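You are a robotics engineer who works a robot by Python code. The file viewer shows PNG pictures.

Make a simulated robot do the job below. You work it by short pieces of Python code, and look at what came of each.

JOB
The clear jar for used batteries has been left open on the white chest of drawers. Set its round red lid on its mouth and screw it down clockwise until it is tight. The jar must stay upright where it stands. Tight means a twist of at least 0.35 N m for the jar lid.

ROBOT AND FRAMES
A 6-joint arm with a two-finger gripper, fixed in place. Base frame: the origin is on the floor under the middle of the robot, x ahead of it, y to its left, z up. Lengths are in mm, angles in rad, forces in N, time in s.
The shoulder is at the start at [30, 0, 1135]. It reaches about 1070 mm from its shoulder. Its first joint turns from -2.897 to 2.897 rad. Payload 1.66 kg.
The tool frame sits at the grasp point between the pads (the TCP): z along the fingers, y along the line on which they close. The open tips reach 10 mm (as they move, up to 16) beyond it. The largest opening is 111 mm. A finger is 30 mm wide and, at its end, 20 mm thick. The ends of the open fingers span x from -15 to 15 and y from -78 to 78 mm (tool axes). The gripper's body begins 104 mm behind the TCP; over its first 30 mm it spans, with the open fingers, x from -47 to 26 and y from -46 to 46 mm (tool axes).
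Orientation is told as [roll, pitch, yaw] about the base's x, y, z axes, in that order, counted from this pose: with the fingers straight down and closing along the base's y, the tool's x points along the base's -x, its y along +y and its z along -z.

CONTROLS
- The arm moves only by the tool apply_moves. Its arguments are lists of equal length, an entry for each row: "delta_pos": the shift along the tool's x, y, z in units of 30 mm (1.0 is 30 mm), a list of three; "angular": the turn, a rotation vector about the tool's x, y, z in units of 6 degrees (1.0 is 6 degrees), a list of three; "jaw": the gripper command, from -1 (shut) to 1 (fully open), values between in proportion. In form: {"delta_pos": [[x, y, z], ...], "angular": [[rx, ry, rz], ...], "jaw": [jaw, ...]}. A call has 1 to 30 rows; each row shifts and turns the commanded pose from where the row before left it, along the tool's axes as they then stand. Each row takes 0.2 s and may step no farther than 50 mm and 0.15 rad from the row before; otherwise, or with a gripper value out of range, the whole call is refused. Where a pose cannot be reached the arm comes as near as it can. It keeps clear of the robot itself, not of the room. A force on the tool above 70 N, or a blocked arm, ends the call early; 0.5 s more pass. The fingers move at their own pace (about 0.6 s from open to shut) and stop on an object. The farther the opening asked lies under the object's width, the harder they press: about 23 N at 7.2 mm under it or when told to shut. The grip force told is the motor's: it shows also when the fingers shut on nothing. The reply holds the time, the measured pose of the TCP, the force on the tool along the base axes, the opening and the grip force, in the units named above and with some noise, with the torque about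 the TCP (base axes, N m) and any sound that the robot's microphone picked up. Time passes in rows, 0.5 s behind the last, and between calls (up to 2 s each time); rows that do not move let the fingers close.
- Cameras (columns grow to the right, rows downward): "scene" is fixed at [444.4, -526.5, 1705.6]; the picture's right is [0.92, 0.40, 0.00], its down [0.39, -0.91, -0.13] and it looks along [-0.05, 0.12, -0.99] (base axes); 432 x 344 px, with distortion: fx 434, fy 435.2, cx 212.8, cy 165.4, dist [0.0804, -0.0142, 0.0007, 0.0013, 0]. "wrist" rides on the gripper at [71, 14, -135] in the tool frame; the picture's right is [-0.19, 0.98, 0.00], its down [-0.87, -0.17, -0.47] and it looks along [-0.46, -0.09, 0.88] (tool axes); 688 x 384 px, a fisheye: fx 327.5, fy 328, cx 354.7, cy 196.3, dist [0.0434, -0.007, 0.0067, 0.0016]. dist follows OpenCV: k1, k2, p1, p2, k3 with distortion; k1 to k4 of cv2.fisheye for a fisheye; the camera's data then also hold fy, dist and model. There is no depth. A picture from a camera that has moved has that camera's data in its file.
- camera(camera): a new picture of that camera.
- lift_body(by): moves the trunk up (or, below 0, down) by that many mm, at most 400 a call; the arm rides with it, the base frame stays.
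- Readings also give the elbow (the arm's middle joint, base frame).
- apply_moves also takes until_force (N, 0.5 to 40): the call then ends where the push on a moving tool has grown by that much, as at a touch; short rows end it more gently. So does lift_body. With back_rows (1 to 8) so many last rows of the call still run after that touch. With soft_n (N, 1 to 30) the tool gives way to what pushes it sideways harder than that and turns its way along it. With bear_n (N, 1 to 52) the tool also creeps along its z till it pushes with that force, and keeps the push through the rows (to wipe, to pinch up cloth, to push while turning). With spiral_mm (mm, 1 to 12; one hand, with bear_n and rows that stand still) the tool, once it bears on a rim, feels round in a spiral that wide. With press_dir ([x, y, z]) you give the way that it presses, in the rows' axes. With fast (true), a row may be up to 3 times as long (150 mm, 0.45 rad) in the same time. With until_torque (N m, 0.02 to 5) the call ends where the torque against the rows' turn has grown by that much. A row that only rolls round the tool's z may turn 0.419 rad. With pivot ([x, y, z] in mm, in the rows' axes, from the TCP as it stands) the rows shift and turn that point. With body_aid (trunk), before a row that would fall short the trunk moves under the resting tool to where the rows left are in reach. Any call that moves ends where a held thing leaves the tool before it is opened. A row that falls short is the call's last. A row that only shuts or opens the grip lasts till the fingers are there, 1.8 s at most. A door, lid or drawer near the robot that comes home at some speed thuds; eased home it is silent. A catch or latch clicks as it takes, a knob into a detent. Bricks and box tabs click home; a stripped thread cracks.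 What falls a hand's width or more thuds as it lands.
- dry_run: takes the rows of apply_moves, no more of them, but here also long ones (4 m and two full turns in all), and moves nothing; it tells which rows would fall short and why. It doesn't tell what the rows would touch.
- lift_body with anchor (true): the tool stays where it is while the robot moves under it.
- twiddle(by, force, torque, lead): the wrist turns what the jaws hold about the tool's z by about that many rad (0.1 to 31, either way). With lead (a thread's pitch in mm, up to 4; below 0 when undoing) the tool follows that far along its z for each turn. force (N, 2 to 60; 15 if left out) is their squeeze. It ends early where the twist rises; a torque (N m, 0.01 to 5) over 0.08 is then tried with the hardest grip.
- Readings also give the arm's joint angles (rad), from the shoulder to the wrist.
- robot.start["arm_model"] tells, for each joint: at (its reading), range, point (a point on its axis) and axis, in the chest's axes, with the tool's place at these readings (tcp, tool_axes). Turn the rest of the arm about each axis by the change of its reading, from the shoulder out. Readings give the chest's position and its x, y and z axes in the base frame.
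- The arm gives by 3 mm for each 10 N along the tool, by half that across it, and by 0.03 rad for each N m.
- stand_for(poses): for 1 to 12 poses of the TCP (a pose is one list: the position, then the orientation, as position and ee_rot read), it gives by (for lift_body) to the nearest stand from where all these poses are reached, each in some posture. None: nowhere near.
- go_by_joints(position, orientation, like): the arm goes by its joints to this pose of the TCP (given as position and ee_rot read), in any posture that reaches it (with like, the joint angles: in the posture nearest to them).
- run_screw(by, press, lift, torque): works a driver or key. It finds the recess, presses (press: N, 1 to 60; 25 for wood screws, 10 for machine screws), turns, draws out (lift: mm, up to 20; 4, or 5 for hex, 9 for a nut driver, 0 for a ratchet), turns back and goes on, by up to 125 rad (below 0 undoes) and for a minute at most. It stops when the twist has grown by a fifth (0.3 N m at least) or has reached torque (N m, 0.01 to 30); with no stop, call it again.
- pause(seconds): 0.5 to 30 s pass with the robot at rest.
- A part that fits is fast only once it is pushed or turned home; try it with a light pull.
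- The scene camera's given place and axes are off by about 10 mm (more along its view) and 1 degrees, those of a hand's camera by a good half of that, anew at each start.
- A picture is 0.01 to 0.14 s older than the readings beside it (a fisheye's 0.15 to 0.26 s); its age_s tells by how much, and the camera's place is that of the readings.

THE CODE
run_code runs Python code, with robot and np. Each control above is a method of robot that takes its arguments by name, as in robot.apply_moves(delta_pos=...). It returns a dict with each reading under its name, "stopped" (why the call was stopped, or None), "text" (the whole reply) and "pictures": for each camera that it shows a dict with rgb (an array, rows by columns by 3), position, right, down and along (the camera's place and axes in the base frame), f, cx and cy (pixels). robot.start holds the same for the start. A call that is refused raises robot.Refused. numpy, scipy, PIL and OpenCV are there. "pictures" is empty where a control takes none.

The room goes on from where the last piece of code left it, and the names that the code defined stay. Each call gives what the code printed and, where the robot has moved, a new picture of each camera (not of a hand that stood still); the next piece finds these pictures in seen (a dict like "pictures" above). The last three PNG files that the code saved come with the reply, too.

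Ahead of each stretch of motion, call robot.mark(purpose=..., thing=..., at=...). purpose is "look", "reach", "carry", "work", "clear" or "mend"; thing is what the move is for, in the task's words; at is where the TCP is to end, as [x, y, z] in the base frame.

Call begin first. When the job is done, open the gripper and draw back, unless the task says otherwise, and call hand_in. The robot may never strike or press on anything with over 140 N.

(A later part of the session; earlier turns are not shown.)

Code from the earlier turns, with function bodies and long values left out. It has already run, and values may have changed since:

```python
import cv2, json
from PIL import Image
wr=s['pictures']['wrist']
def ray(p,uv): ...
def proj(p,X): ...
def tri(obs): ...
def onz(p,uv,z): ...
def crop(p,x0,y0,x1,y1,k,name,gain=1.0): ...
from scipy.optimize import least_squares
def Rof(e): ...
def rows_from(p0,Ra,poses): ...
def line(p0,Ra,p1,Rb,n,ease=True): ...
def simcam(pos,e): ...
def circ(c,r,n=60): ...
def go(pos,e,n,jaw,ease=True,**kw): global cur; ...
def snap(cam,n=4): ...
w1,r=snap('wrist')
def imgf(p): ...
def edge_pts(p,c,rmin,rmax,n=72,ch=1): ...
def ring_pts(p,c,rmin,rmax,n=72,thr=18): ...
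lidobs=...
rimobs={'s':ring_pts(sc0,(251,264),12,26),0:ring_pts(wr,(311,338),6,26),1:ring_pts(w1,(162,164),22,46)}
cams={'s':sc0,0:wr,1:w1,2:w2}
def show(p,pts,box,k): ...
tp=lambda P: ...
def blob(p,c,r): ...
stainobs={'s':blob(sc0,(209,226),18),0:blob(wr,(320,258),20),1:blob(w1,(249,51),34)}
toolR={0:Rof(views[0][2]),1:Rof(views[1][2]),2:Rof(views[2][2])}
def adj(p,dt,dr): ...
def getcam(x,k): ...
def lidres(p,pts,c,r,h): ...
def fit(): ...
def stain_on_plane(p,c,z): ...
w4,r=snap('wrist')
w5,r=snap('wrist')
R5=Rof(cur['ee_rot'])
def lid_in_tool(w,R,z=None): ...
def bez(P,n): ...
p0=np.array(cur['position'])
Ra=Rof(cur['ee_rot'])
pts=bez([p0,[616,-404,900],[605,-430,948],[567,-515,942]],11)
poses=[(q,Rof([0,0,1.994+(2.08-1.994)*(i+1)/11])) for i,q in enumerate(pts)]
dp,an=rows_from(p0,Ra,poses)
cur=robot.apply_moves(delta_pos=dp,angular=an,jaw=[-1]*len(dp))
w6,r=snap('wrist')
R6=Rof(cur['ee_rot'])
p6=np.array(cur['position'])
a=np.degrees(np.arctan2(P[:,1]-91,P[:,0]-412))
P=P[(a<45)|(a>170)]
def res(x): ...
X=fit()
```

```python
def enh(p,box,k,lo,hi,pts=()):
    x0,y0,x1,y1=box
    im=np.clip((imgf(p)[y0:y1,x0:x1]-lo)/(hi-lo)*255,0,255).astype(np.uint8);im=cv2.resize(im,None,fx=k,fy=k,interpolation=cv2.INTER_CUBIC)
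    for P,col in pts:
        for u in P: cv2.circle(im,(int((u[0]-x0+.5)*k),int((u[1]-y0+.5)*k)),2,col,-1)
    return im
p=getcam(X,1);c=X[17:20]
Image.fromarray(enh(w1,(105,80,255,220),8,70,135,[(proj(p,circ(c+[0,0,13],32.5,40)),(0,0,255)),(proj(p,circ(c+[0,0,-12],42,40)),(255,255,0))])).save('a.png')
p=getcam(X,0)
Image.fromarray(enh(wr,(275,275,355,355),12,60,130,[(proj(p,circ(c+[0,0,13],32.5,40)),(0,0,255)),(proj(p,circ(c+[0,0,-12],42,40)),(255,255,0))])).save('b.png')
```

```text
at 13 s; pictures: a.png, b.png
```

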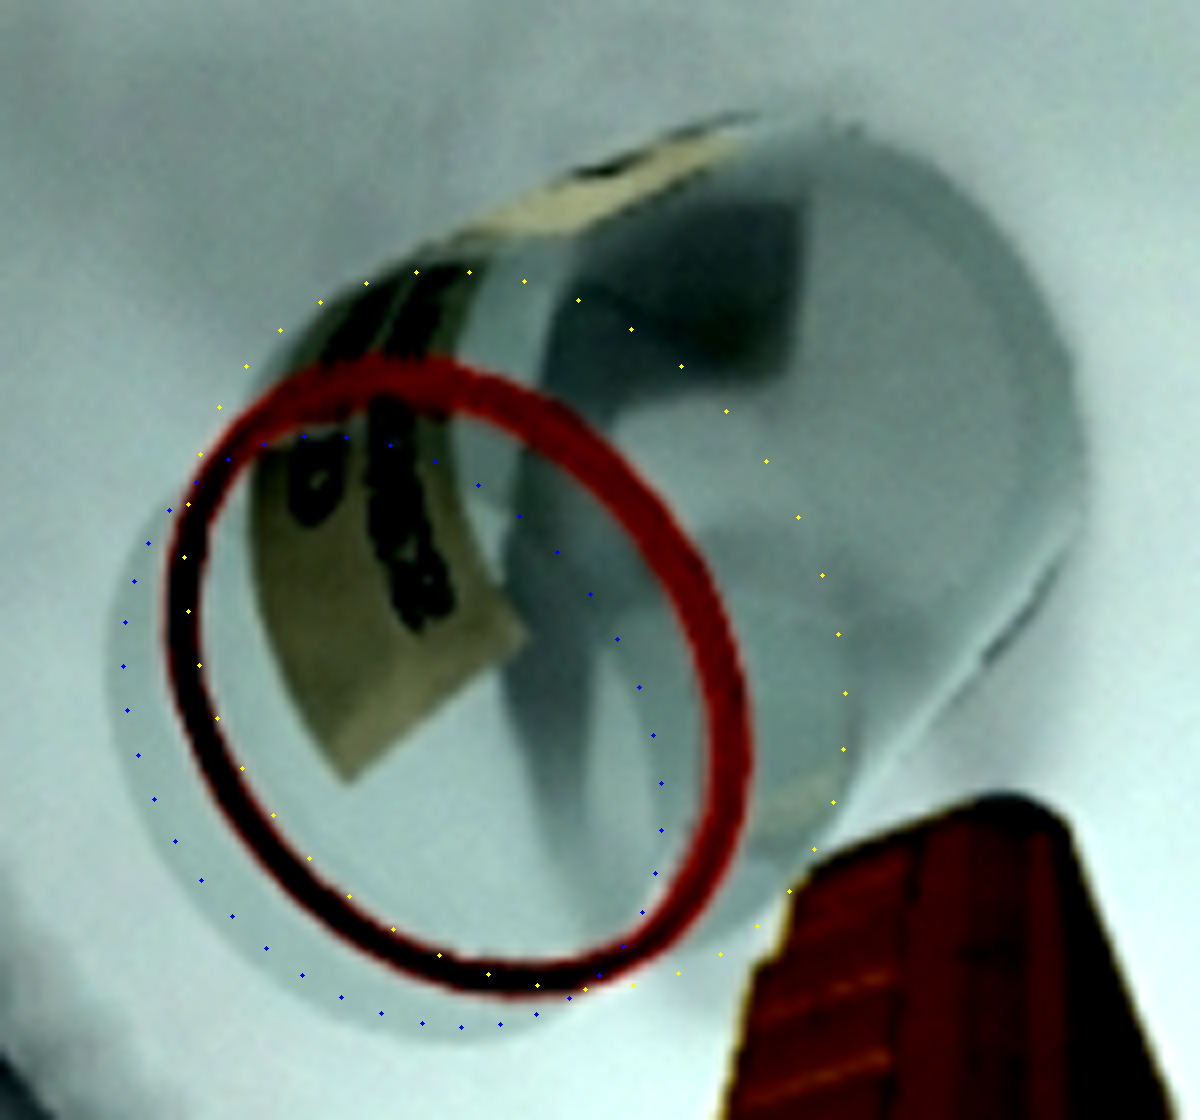

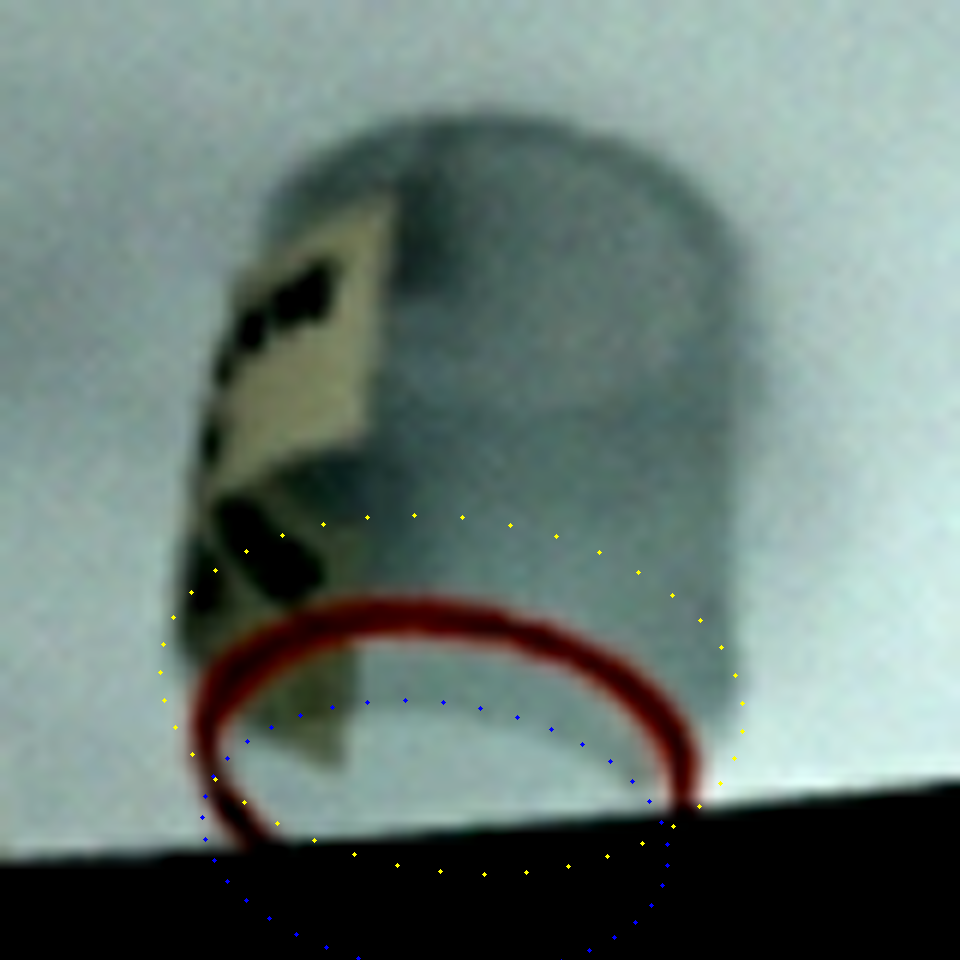

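```python
p0=np.array(cur['position']);Ra=Rof(cur['ee_rot'])
pts=bez([p0,[558,-538,940],[548,-561.2,938],[548,-561.2,926]],6)
poses=[(q,Rof([0,0,2.082+(2.03-2.082)*(i+1)/6])) for i,q in enumerate(pts)];poses.append(poses[-1])
dp,an=rows_from(p0,Ra,poses)
robot.mark(purpose='carry',thing='red lid',at=[548,-561.2,910])
cur=robot.apply_moves(delta_pos=dp,angular=an,jaw=[-1]*len(dp));print(cur['text'])
w7,r=snap('wrist');R7=Rof(cur['ee_rot']);p7=np.array(cur['position']);print(R7.T@(w7['position']-p7))
p=adj(w7,R7@X[0:3],R7@X[3:6])
lt,lw,_=lid_in_tool(w7,R7);print(lt,lw)
Image.fromarray(enh(w7,(270,70,450,200),8,10,150,[(proj(p,circ(X[17:20],X[20],90)),(0,0,255)),(proj(p,circ([lw[0],lw[1],X[19]],X[20],90)),(0,255,0))])).save('a.png')
```

```text
t: 15.0
position: [547.6, -563.2, 927.6]
ee_rot: [-0.001, 0.002, 2.037]
wrist_force: [0.0, -1.1, 0.3]
torque: [-0.04, 0.03, -0.01]
opening: 67.6
grasp_force: 21.5
joint angles: [0.826, 1.133, 0.0, 1.916, 0.002, 1.571, -2.862]
elbow: [260.5, -249.2, 1294.5]
joints allow a turn about the tool's z of: [5.76, 0.0]
trunk travel left (down, up): [-133.0, 457.0]
chest position: [-0.7, -0.4, 1134.9]
chest axes: [[1.0, 0.0, 0.0], [0.0, 1.0, -0.0001], [0.0, 0.0001, 1.0]]
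[  72.104   12.616 -134.569]
[ 3.028 -0.894  8.471] [ 551.106 -565.747  918.108]
at 15 s; pictures: scene, wrist, a.png
```

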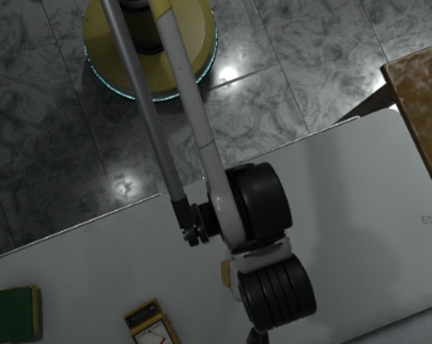

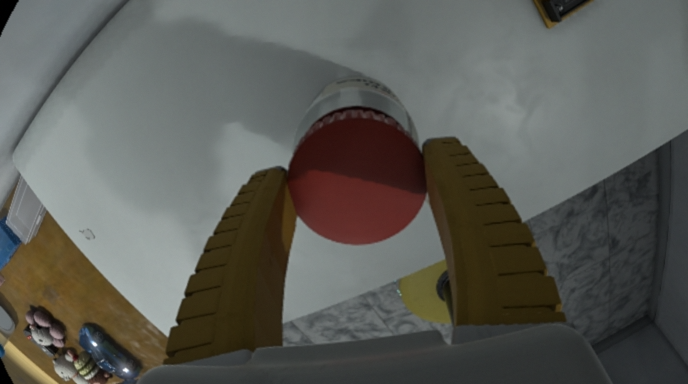

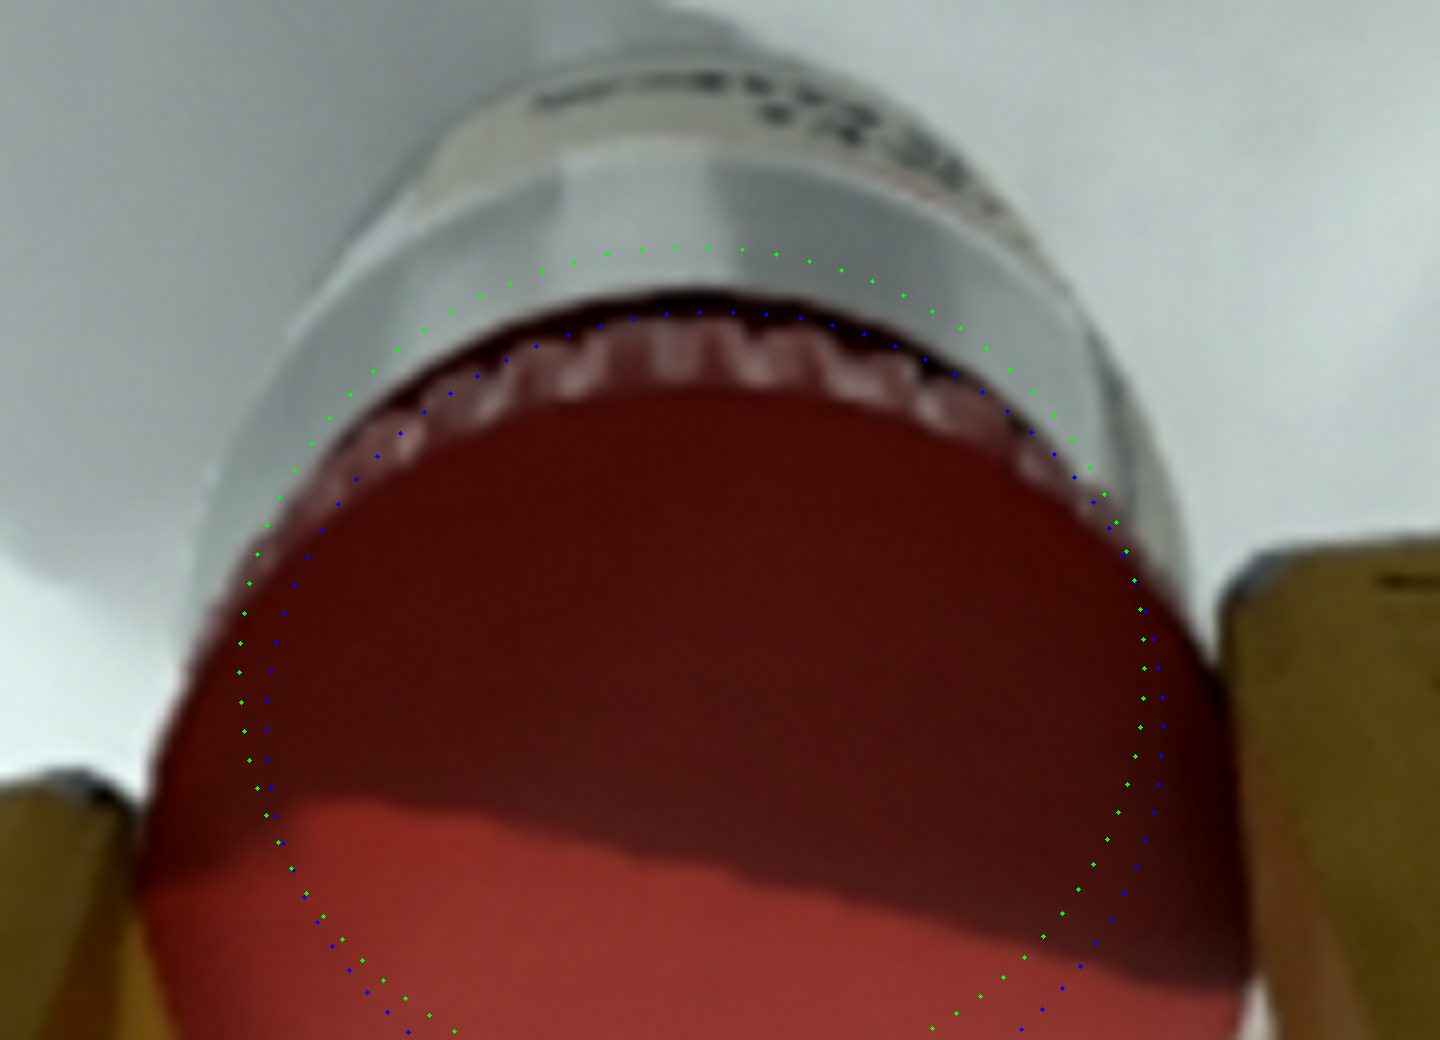

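```python
ct=np.array([71.3,13.7,-135.6])
p=adj(w7,R7@X[0:3],R7@X[3:6]);tcp=w7['position']-R7@ct
G=imgf(w7)[...,1];E=[]
for x in range(314,402,2):
    col=G[95:135,x];i=np.argmax(col<35);hi=col[i-4];lo=col[i:i+3].min();t=(hi+lo)/2
    for j in range(i-4,i+2):
        if col[j]>=t>col[j+1]: E.append((x,95+j+(col[j]-t)/(col[j]-col[j+1])));break
E=np.array(E)
# collar's outer radius from view 6
p6c=getcam(X,5);Eo=edge_pts(w6,(412,91),44,68,n=120);a=np.degrees(np.arctan2(Eo[:,1]-91,Eo[:,0]-412));Eo=Eo[(a<-80)]
ro=np.median(np.linalg.norm(onz(p6c,Eo,X[19]-1.2)[:,:2]-X[17:19],axis=1));print('ro',ro)
Q=onz(p,E,X[19]-1.2)[:,:2]
f=least_squares(lambda c:np.linalg.norm(Q-c,axis=1)-ro,X[17:19],loss='soft_l1',f_scale=.2);print(f.x,np.std(f.fun),(np.r_[f.x,X[19]]-tcp)@R7)
print(lid_in_tool(w6,R6)[0],lid_in_tool(w5,R5)[0])
# lid with its tilt free: top edge all round
pt=adj(w6,R6@X[0:3],R6@X[3:6]);t6=w6['position']-R6@ct
lt=lid_in_tool(w6,R6)[0]
Image.fromarray(enh(w6,(270,95,450,260),8,0,150,[(proj(pt,circ(t6+R6@lt,X[15],60)),(0,255,0)),(proj(pt,circ(t6+R6@lt-[0,0,X[16]],X[15],60)),(0,255,255))])).save('a.png')
```

```text
ro 35.618084201461926
[ 549.849 -561.061] 0.4103723584415452 [-1.801 -1.838 47.431]
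[ 1.342 -1.135 10.994] [ 1.19  -0.789 10.292]
at 15 s; pictures: a.png
```

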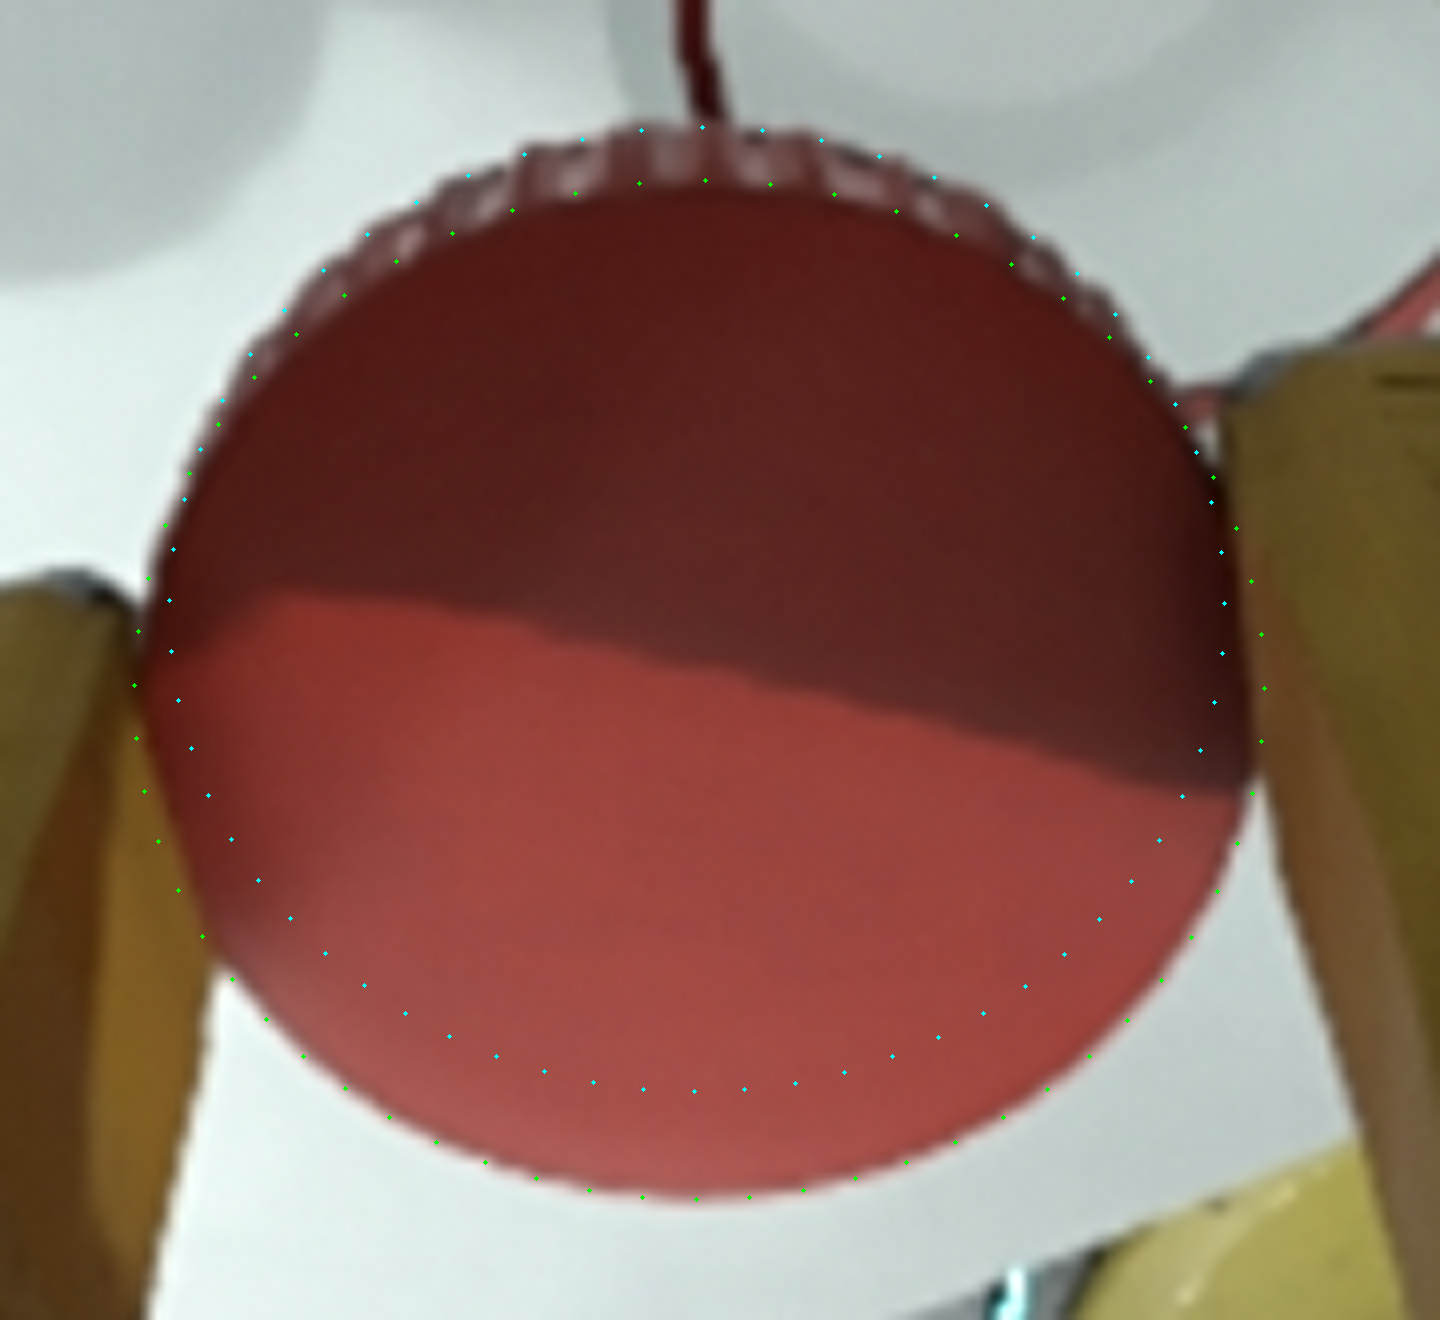

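```python
dp=[[-1.6,-0.25,2.5],[-1.2,-0.2,2.0]]+[[0,0,1.5]]*13
robot.mark(purpose='carry',thing='red lid',at=[546.8,-560.4,910])
cur=robot.apply_moves(delta_pos=(np.array(dp)/30).tolist(),angular=[[0,0,0]]*len(dp),jaw=[-1]*len(dp),until_force=4);print(cur['text'])
w8,r=snap('wrist');R8=Rof(cur['ee_rot']);print(w8['position']-R8@ct)
Image.fromarray(enh(w8,(260,60,460,260),6,0,150)).save('a.png')
```

```text
t: 16.9
position: [546.4, -558.0, 919.7]
ee_rot: [-0.001, 0.002, 2.037]
wrist_force: [-0.6, -0.1, 1.5]
torque: [0.02, -0.03, 0.01]
opening: 67.6
grasp_force: 21.7
joint angles: [0.826, 1.129, 0.0, 1.943, 0.002, 1.569, -2.861]
elbow: [259.0, -250.1, 1296.7]
joints allow a turn about the tool's z of: [5.76, 0.0]
trunk travel left (down, up): [-133.0, 457.0]
chest position: [-0.8, -0.5, 1134.9]
chest axes: [[1.0, 0.0, 0.0001], [0.0, 1.0, 0.0], [-0.0001, 0.0, 1.0]]
stopped in row 7: the force on the tool changed by as much as was asked; the commanded pose now lies on the row's line, as far along as the tool got
[ 545.932 -558.632  918.271]
at 17 s; pictures: scene, wrist, a.png
```

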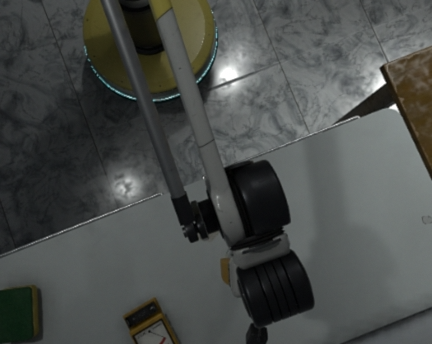

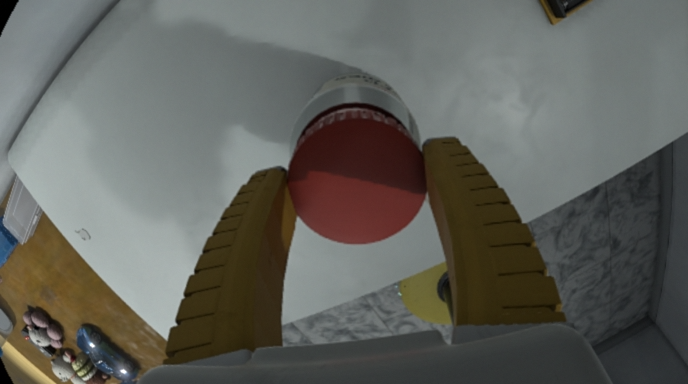

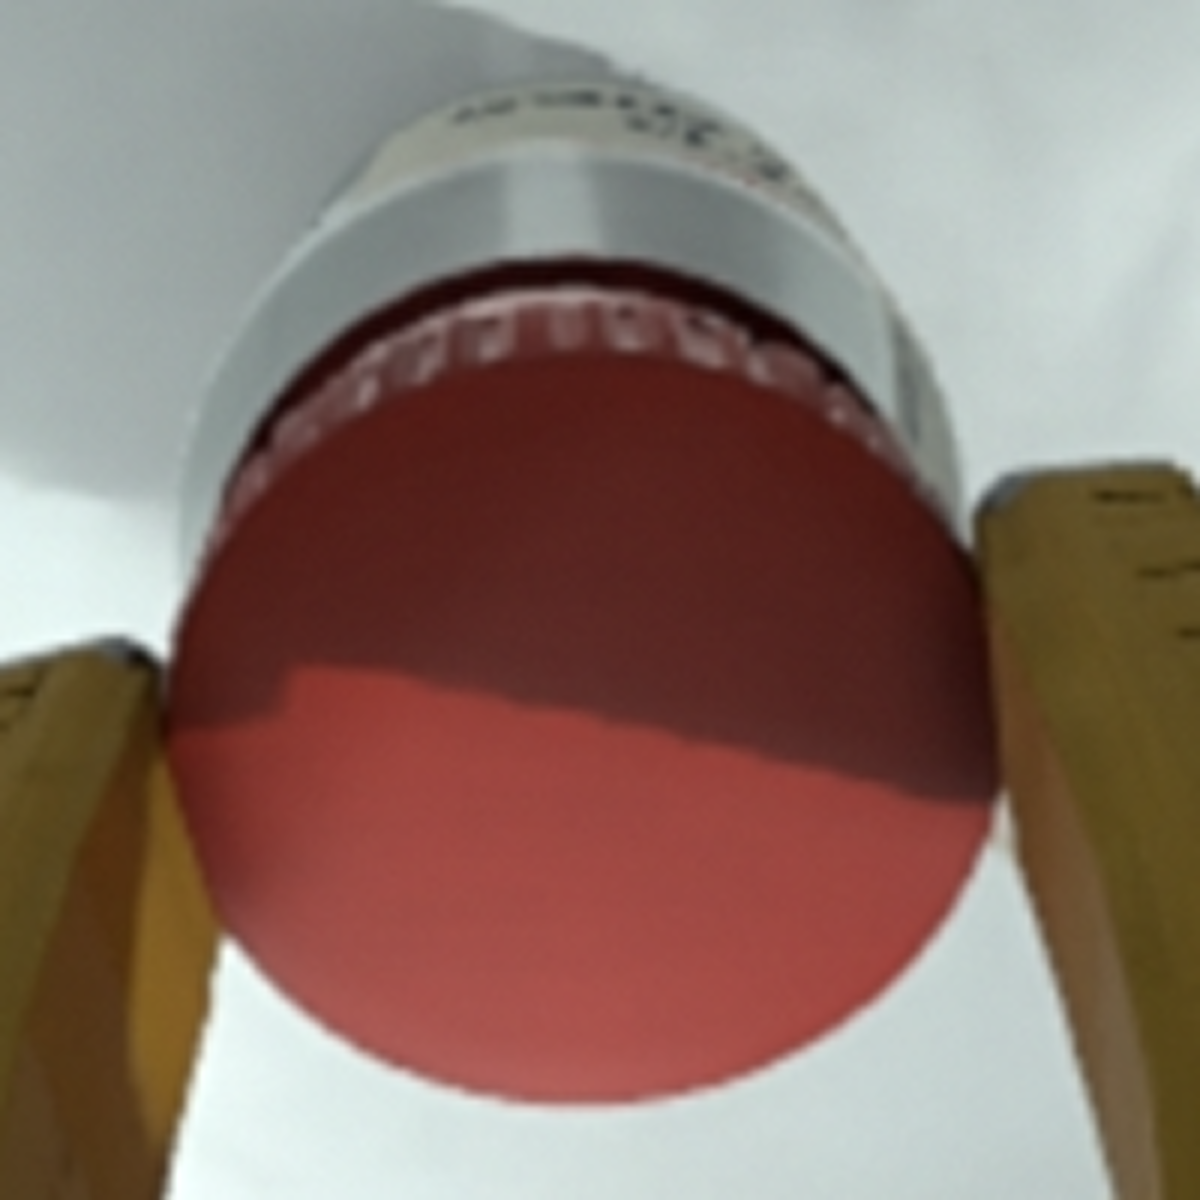

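```python
def collar(w,R,xs=range(304,404,2)):
    p=adj(w,R@X[0:3],R@X[3:6]);tcp=w['position']-R@ct
    G=imgf(w)[...,1];E=[]
    for x in xs:
        col=G[92:145,x];i=np.argmax(col<35);hi=col[i-4];lo=col[i:i+3].min();t=(hi+lo)/2
        for j in range(i-4,i+2):
            if col[j]>=t>col[j+1]: E.append((x,92+j+(col[j]-t)/(col[j]-col[j+1])));break
    Q=onz(p,np.array(E),X[19]-1.2)[:,:2]
    f=least_squares(lambda c:np.linalg.norm(Q-c,axis=1)-ro,X[17:19],loss='soft_l1',f_scale=.2)
    return f.x,np.std(f.fun),(np.r_[f.x,X[19]]-tcp)@R
print(collar(w8,R8))
w8b,_=snap('wrist');print(collar(w8b,R8),w8b['position']-R8@ct)
```

```text
(array([ 548.757, -559.693]), np.float64(0.06796399956616697), array([ 2.14 , -2.008, 39.139]))
(array([ 548.757, -559.69 ]), np.float64(0.06897139772671752), array([ 2.137, -2.009, 39.139])) [ 545.932 -558.632  918.271]
at 17 s; pictures: none, as the robot has not moved
```

```python
dp=[[0.55,-0.6,0],[0.55,-0.6,0]]+[[0,0,0]]*6
robot.mark(purpose='carry',thing='red lid',at=[547.7,-558.4,910])
cur=robot.apply_moves(delta_pos=(np.array(dp)/30).tolist(),angular=[[0,0,0]]*len(dp),jaw=[-1]*len(dp),bear_n=5);print(cur['text'])
w9,r=snap('wrist');R9=Rof(cur['ee_rot']);print(w9['position']-R9@ct);print(collar(w9,R9))
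Image.fromarray(enh(w9,(260,60,460,260),6,0,150)).save('a.png')
```

```text
t: 18.8
position: [547.9, -559.3, 919.5]
ee_rot: [-0.004, 0.003, 2.037]
wrist_force: [-0.7, 0.8, 5.4]
mean force: [-0.32, 0.51, 4.17]
torque: [0.01, -0.13, 0.03]
opening: 68.0
grasp_force: 21.9
joint angles: [0.826, 1.134, 0.0, 1.939, 0.003, 1.567, -2.862]
elbow: [259.7, -245.3, 1294.3]
joints allow a turn about the tool's z of: [5.76, 0.0]
trunk travel left (down, up): [-133.0, 457.0]
chest position: [-1.0, -0.2, 1134.9]
chest axes: [[1.0, 0.0, 0.0003], [0.0, 1.0, -0.0003], [-0.0003, 0.0003, 1.0]]
[ 547.556 -559.271  920.043]
(array([ 550.557, -559.686]), np.float64(0.08666559583896123), array([ 1.597, -2.33 , 40.918]))
at 19 s; pictures: scene, wrist, a.png
```

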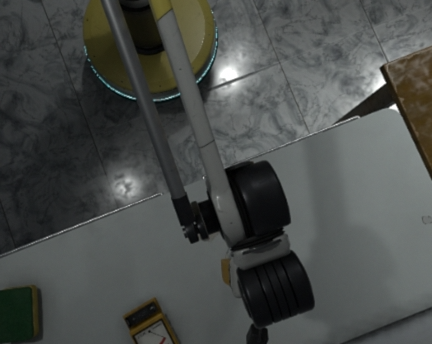

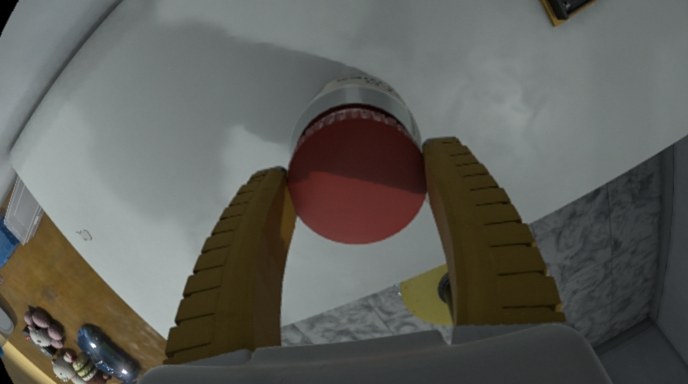

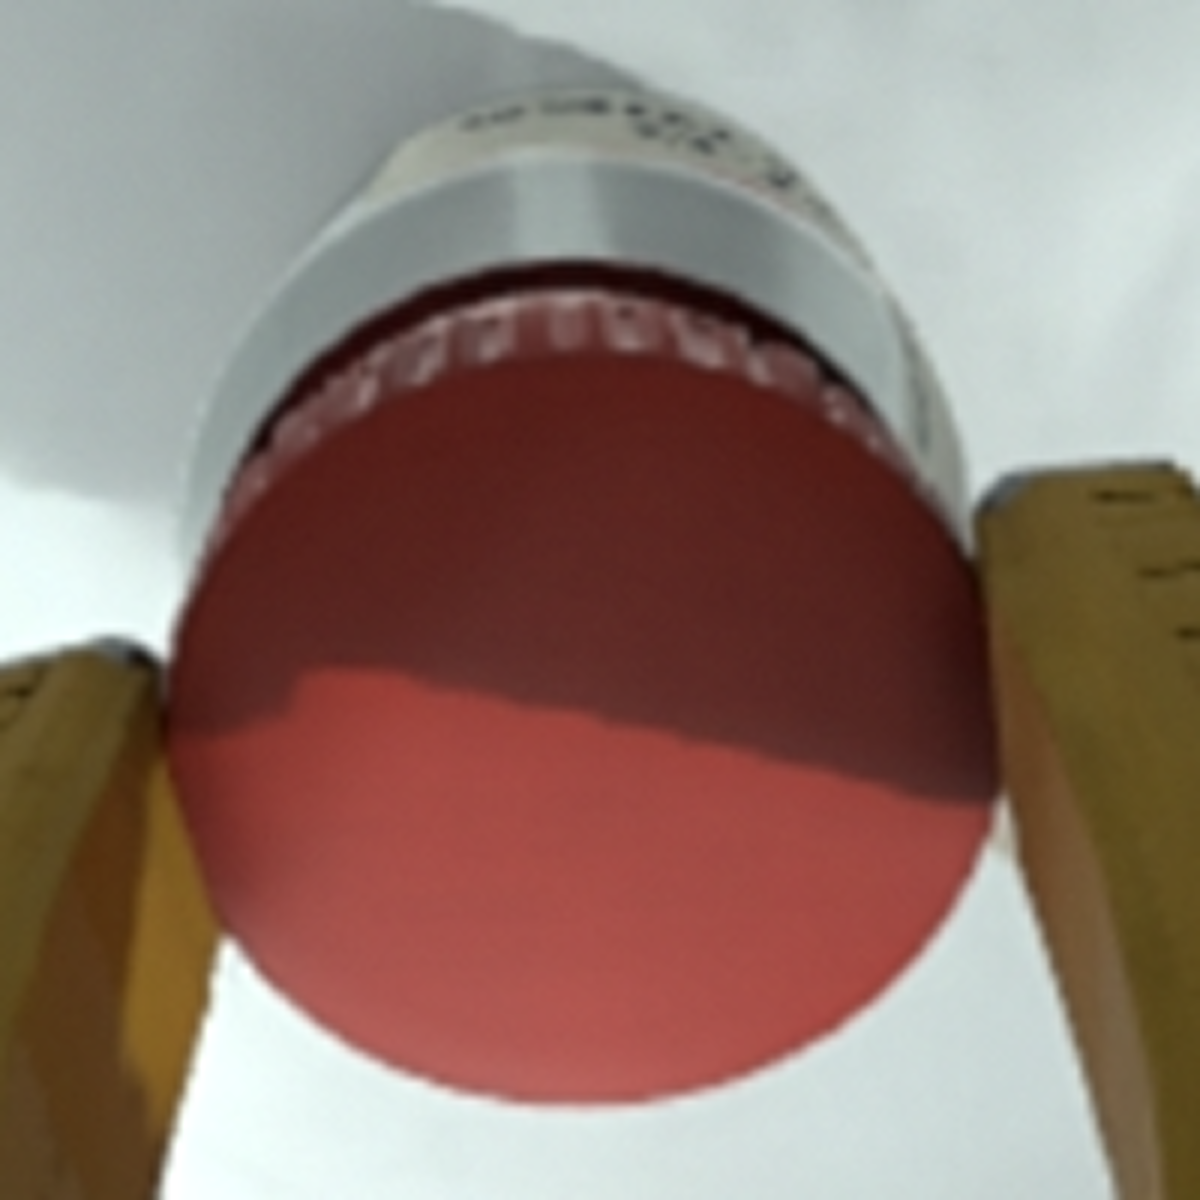

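```python
dp=[[0,0,-1.7],[0,0,-1.7],[0,0,0]]
robot.mark(purpose='mend',thing='red lid',at=[547.9,-559.3,921.5])
cur=robot.apply_moves(delta_pos=(np.array(dp)/30).tolist(),angular=[[0,0,0]]*len(dp),jaw=[-1]*len(dp));print(cur['text'])
w10,r=snap('wrist');R10=Rof(cur['ee_rot']);print(w10['position']-R10@ct);print(collar(w10,R10))
Image.fromarray(enh(w10,(260,60,460,260),6,0,150)).save('a.png')
```

```text
t: 19.6
position: [547.1, -559.4, 920.7]
ee_rot: [-0.002, 0.0, 2.037]
wrist_force: [-0.4, 0.5, 0.7]
torque: [0.0, -0.03, 0.01]
opening: 67.5
grasp_force: 22.1
joint angles: [0.826, 1.136, 0.0, 1.936, 0.002, 1.571, -2.861]
elbow: [259.7, -245.3, 1294.3]
joints allow a turn about the tool's z of: [5.76, 0.0]
trunk travel left (down, up): [-133.0, 457.0]
chest position: [-0.7, -0.4, 1134.9]
chest axes: [[1.0, 0.0, 0.0], [0.0, 1.0, -0.0001], [0.0, 0.0001, 1.0]]
[ 546.731 -559.829  921.428]
(array([ 549.228, -560.354]), np.float64(0.09318155364748737), array([ 1.591, -1.91 , 42.292]))
at 20 s; pictures: scene, wrist, a.png
```

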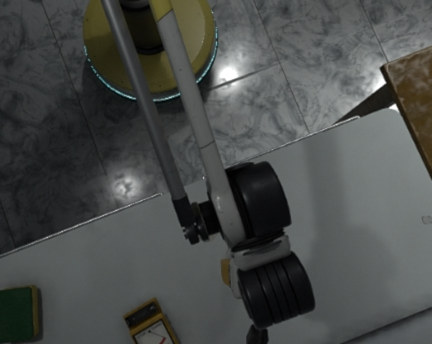

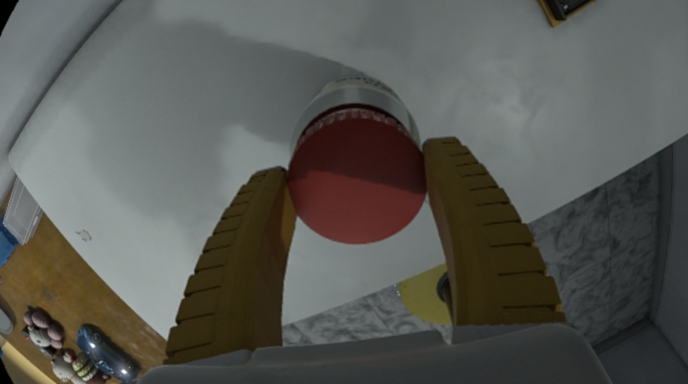

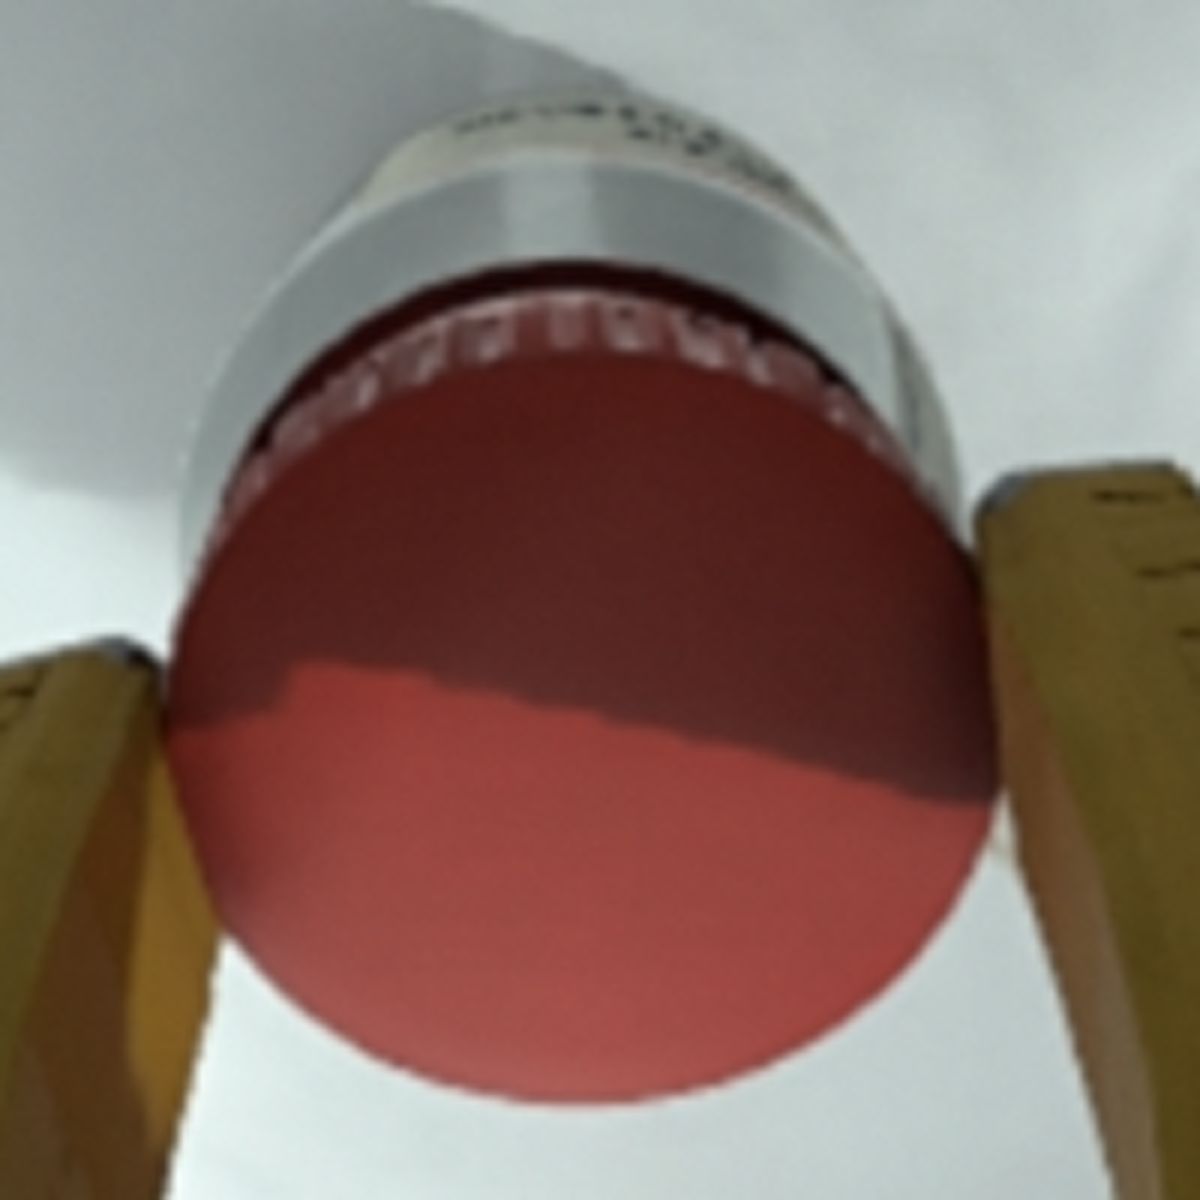

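```python
dp=[[0.5,-1.3,-0.3],[0,0,0.3]]+[[0,0,1.0]]*3+[[0,0,1.5]]*8
robot.mark(purpose='carry',thing='red lid',at=[548.5,-559.3,910])
cur=robot.apply_moves(delta_pos=(np.array(dp)/30).tolist(),angular=[[0,0,0]]*len(dp),jaw=[-1]*len(dp),until_force=6);print(cur['text'])
w11,r=snap('wrist');R11=Rof(cur['ee_rot']);print(w11['position']-R11@ct);print(collar(w11,R11))
Image.fromarray(enh(w11,(260,60,460,260),6,0,150)).save('a.png')
```

```text
t: 22.4
position: [549.5, -559.4, 913.7]
ee_rot: [-0.002, 0.0, 2.037]
wrist_force: [-0.5, -0.7, 1.1]
torque: [0.0, 0.04, 0.0]
opening: 68.0
grasp_force: 21.8
joint angles: [0.824, 1.15, 0.0, 1.943, 0.002, 1.569, -2.861]
elbow: [261.9, -253.5, 1288.7]
joints allow a turn about the tool's z of: [5.76, 0.0]
trunk travel left (down, up): [-133.0, 457.0]
chest position: [-0.7, -0.5, 1134.9]
chest axes: [[1.0, 0.0, 0.0], [0.0, 1.0, 0.0], [0.0, 0.0, 1.0]]
stopped in row 12: the force on the tool changed by as much as was asked; the commanded pose now lies on the row's line, as far along as the tool got
[ 548.331 -560.629  912.328]
(array([ 549.692, -561.212]), np.float64(0.641565920703322), array([ 1.132, -0.887, 33.19 ]))
at 22 s; pictures: scene, wrist, a.png
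```

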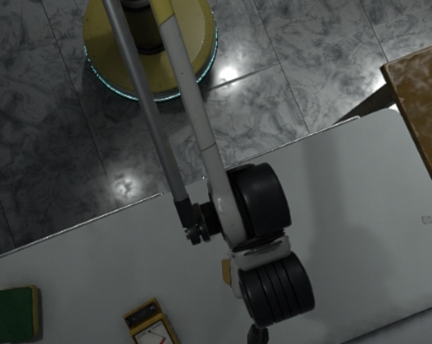

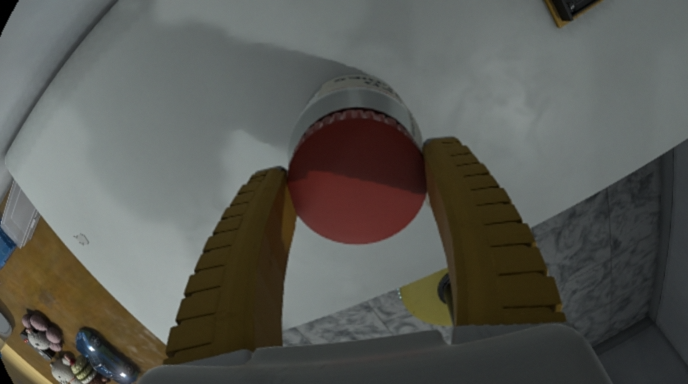

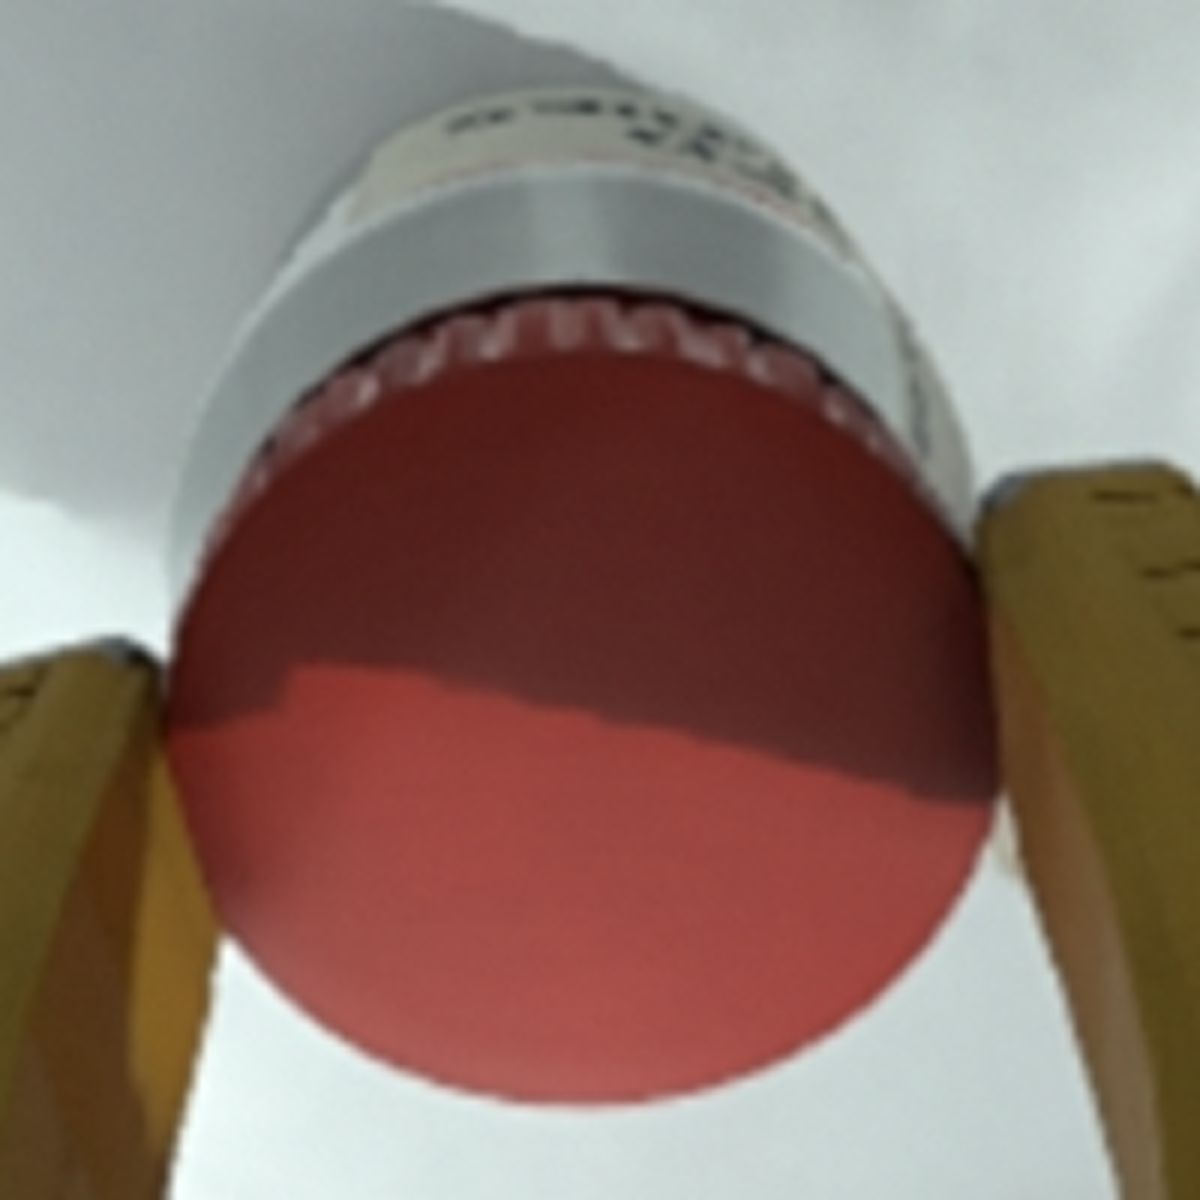

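```python
def turn(steps,**kw):
    global cur
    n=len(steps)
    cur=robot.apply_moves(delta_pos=[[0,0,0]]*n,angular=[[0,0,float(a/np.radians(6))] for a in steps],jaw=[-1]*n,**kw);print(cur['text']);return cur
robot.mark(purpose='work',thing='red lid',at=[549,-560,910])
turn([0,0,0.1]+[0.2]*11,bear_n=12,until_torque=0.2,pivot=[0.6,0,0])
w12,r=snap('wrist');R12=Rof(cur['ee_rot']);print(w12['position']-R12@ct)
Image.fromarray(enh(w12,(260,60,460,260),6,0,150)).save('a.png')
```

```text
t: 25.6
position: [549.3, -559.4, 909.9]
ee_rot: [0.004, -0.006, -0.263]
wrist_force: [0.6, 2.7, 12.0]
torque: [0.16, -0.16, 0.07]
opening: 69.2
grasp_force: 22.4
joint angles: [0.824, 1.157, 0.0, 1.946, 0.009, 1.569, -0.562]
elbow: [263.2, -251.8, 1286.5]
joints allow a turn about the tool's z of: [3.491, -2.443]
trunk travel left (down, up): [-133.0, 457.0]
chest position: [-0.7, 2.4, 1135.0]
chest axes: [[1.0, 0.0, 0.0005], [0.0, 1.0, -0.0009], [-0.0005, 0.0009, 1.0]]
[ 550.012 -558.853  910.377]
at 26 s; pictures: scene, wrist, a.png
```

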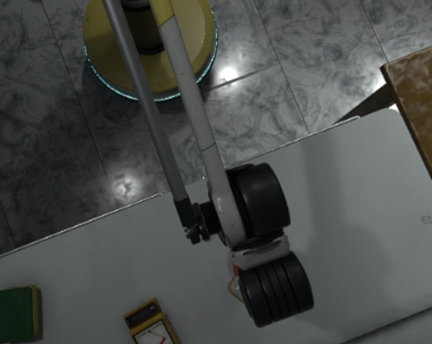

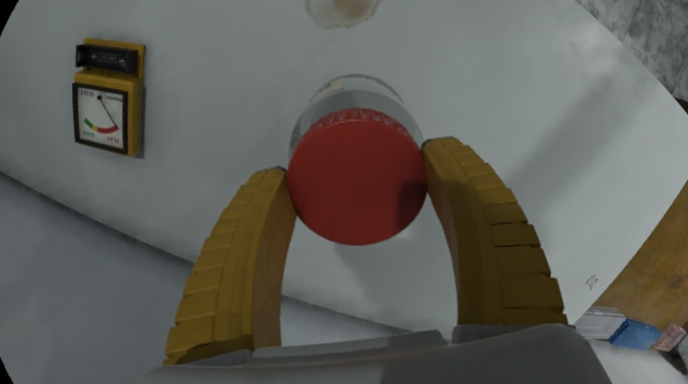

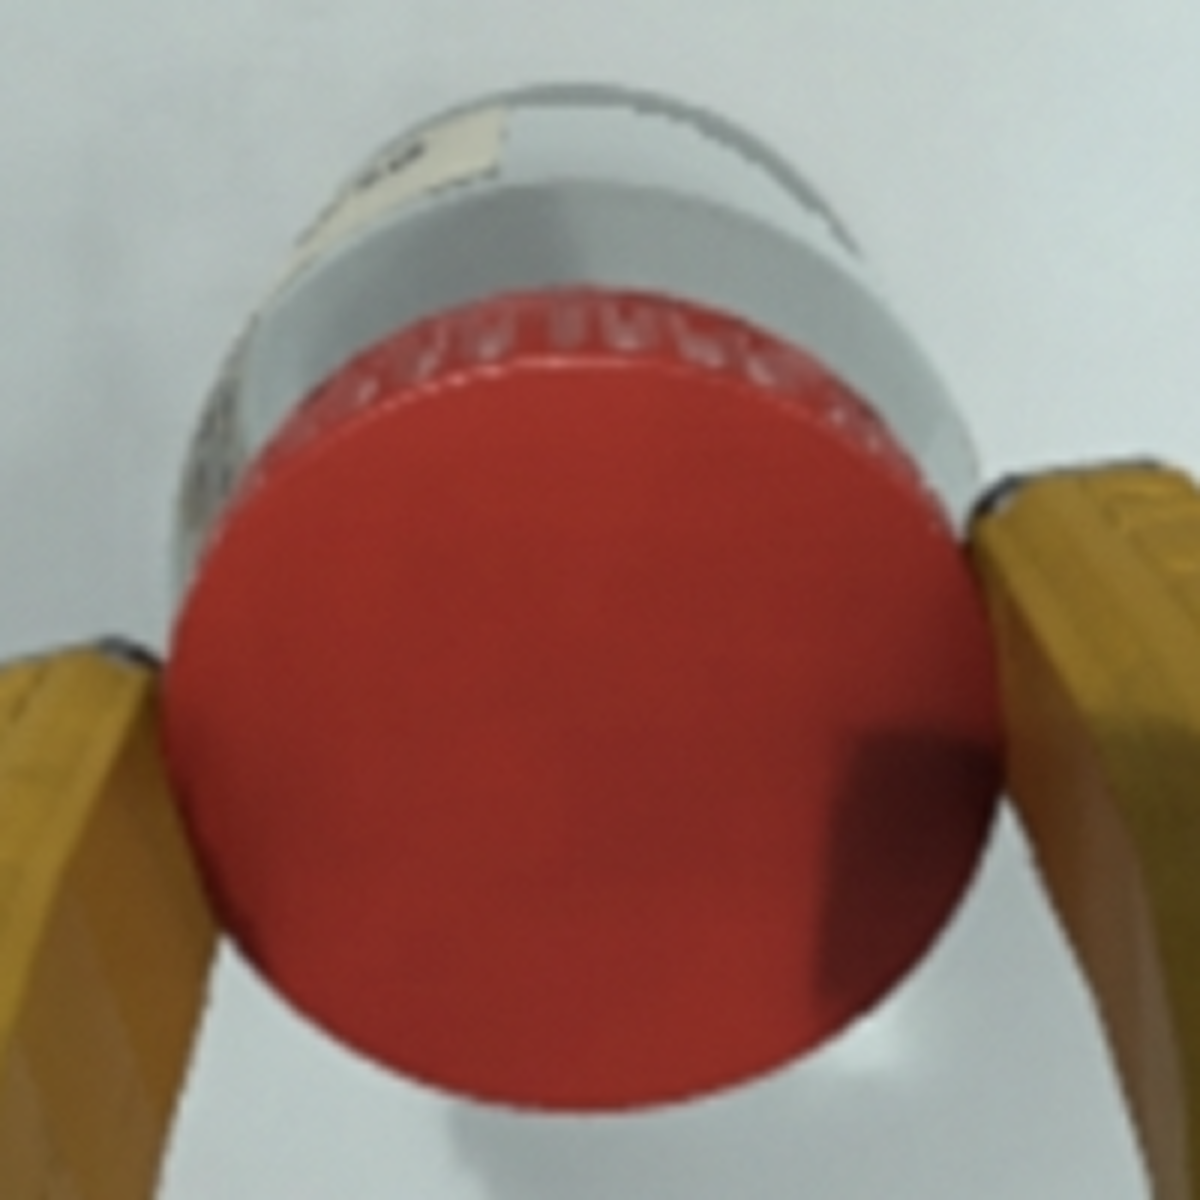

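```python
def cyl(w,R,uv,c,r=41.5,far=False):
    p=adj(w,R@X[0:3],R@X[3:6]);d=ray(p,uv)[0];o=p['position']
    a=d[:2]@d[:2];b=2*d[:2]@(o[:2]-c);cc=(o[:2]-c)@(o[:2]-c)-r*r
    t=(-b+(1 if far else -1)*np.sqrt(b*b-4*a*cc))/(2*a);P=o+t*d
    return np.degrees(np.arctan2(P[1]-c[1],P[0]-c[0])),P[2]
print(cyl(w6,R6,(446,91),X[17:19],far=True),cyl(wr,toolR[0],(305.5,310),X[17:19]),cyl(w1,toolR[1],(148.5,177.5),X[17:19],far=True))
print(cyl(w12,R12,(343,88),np.array([549.,-560])),cyl(w12,R12,(344,79),np.array([549.,-560])))
```

```text
(np.float64(-172.20390043137502), np.float64(811.0418628775296)) (np.float64(-177.8768259139901), np.float64(849.2596751304109)) (np.float64(-41.03105039664735), np.float64(851.5108460467267))
(np.float64(163.9831281335795), np.float64(847.8624588875061)) (np.float64(164.21201713684766), np.float64(809.1172032942866))
at 26 s; pictures: none, as the robot has not moved
```

```python
print(cyl(w11,R11,(316,97.5),np.array([549.5,-561])),cyl(w7,R7,(321,96),np.array([549.5,-561])))
robot.mark(purpose='work',thing='red lid',at=[549,-560,907])
turn([0,0,0,0,0,0.1,0.2,0.2,0.15],bear_n=25,until_torque=0.2,pivot=[0.6,0,0])
w13,r=snap('wrist');R13=Rof(cur['ee_rot']);print(w13['position']-R13@ct)
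Image.fromarray(enh(w13,(260,60,460,260),6,0,150)).save('a.png')
```

```text
(np.float64(-33.178280424327156), np.float64(826.7636051357172)) (np.float64(-38.39463824838075), np.float64(835.6535305830171))
t: 27.9
position: [549.9, -559.0, 905.6]
ee_rot: [0.002, -0.006, -0.914]
wrist_force: [3.3, 0.7, 21.6]
torque: [0.03, -0.06, 0.06]
opening: 71.0
grasp_force: 21.3
joint angles: [0.822, 1.162, 0.0, 1.955, 0.002, 1.567, 0.093]
elbow: [263.8, -254.4, 1284.5]
joints allow a turn about the tool's z of: [2.793, -2.967]
trunk travel left (down, up): [-133.0, 457.0]
chest position: [-1.7, 0.7, 1136.0]
chest axes: [[1.0, 0.0, 0.001], [0.0, 1.0, -0.0013], [-0.001, 0.0013, 1.0]]
[ 549.796 -559.409  905.803]
at 28 s; pictures: scene, wrist, a.png
```

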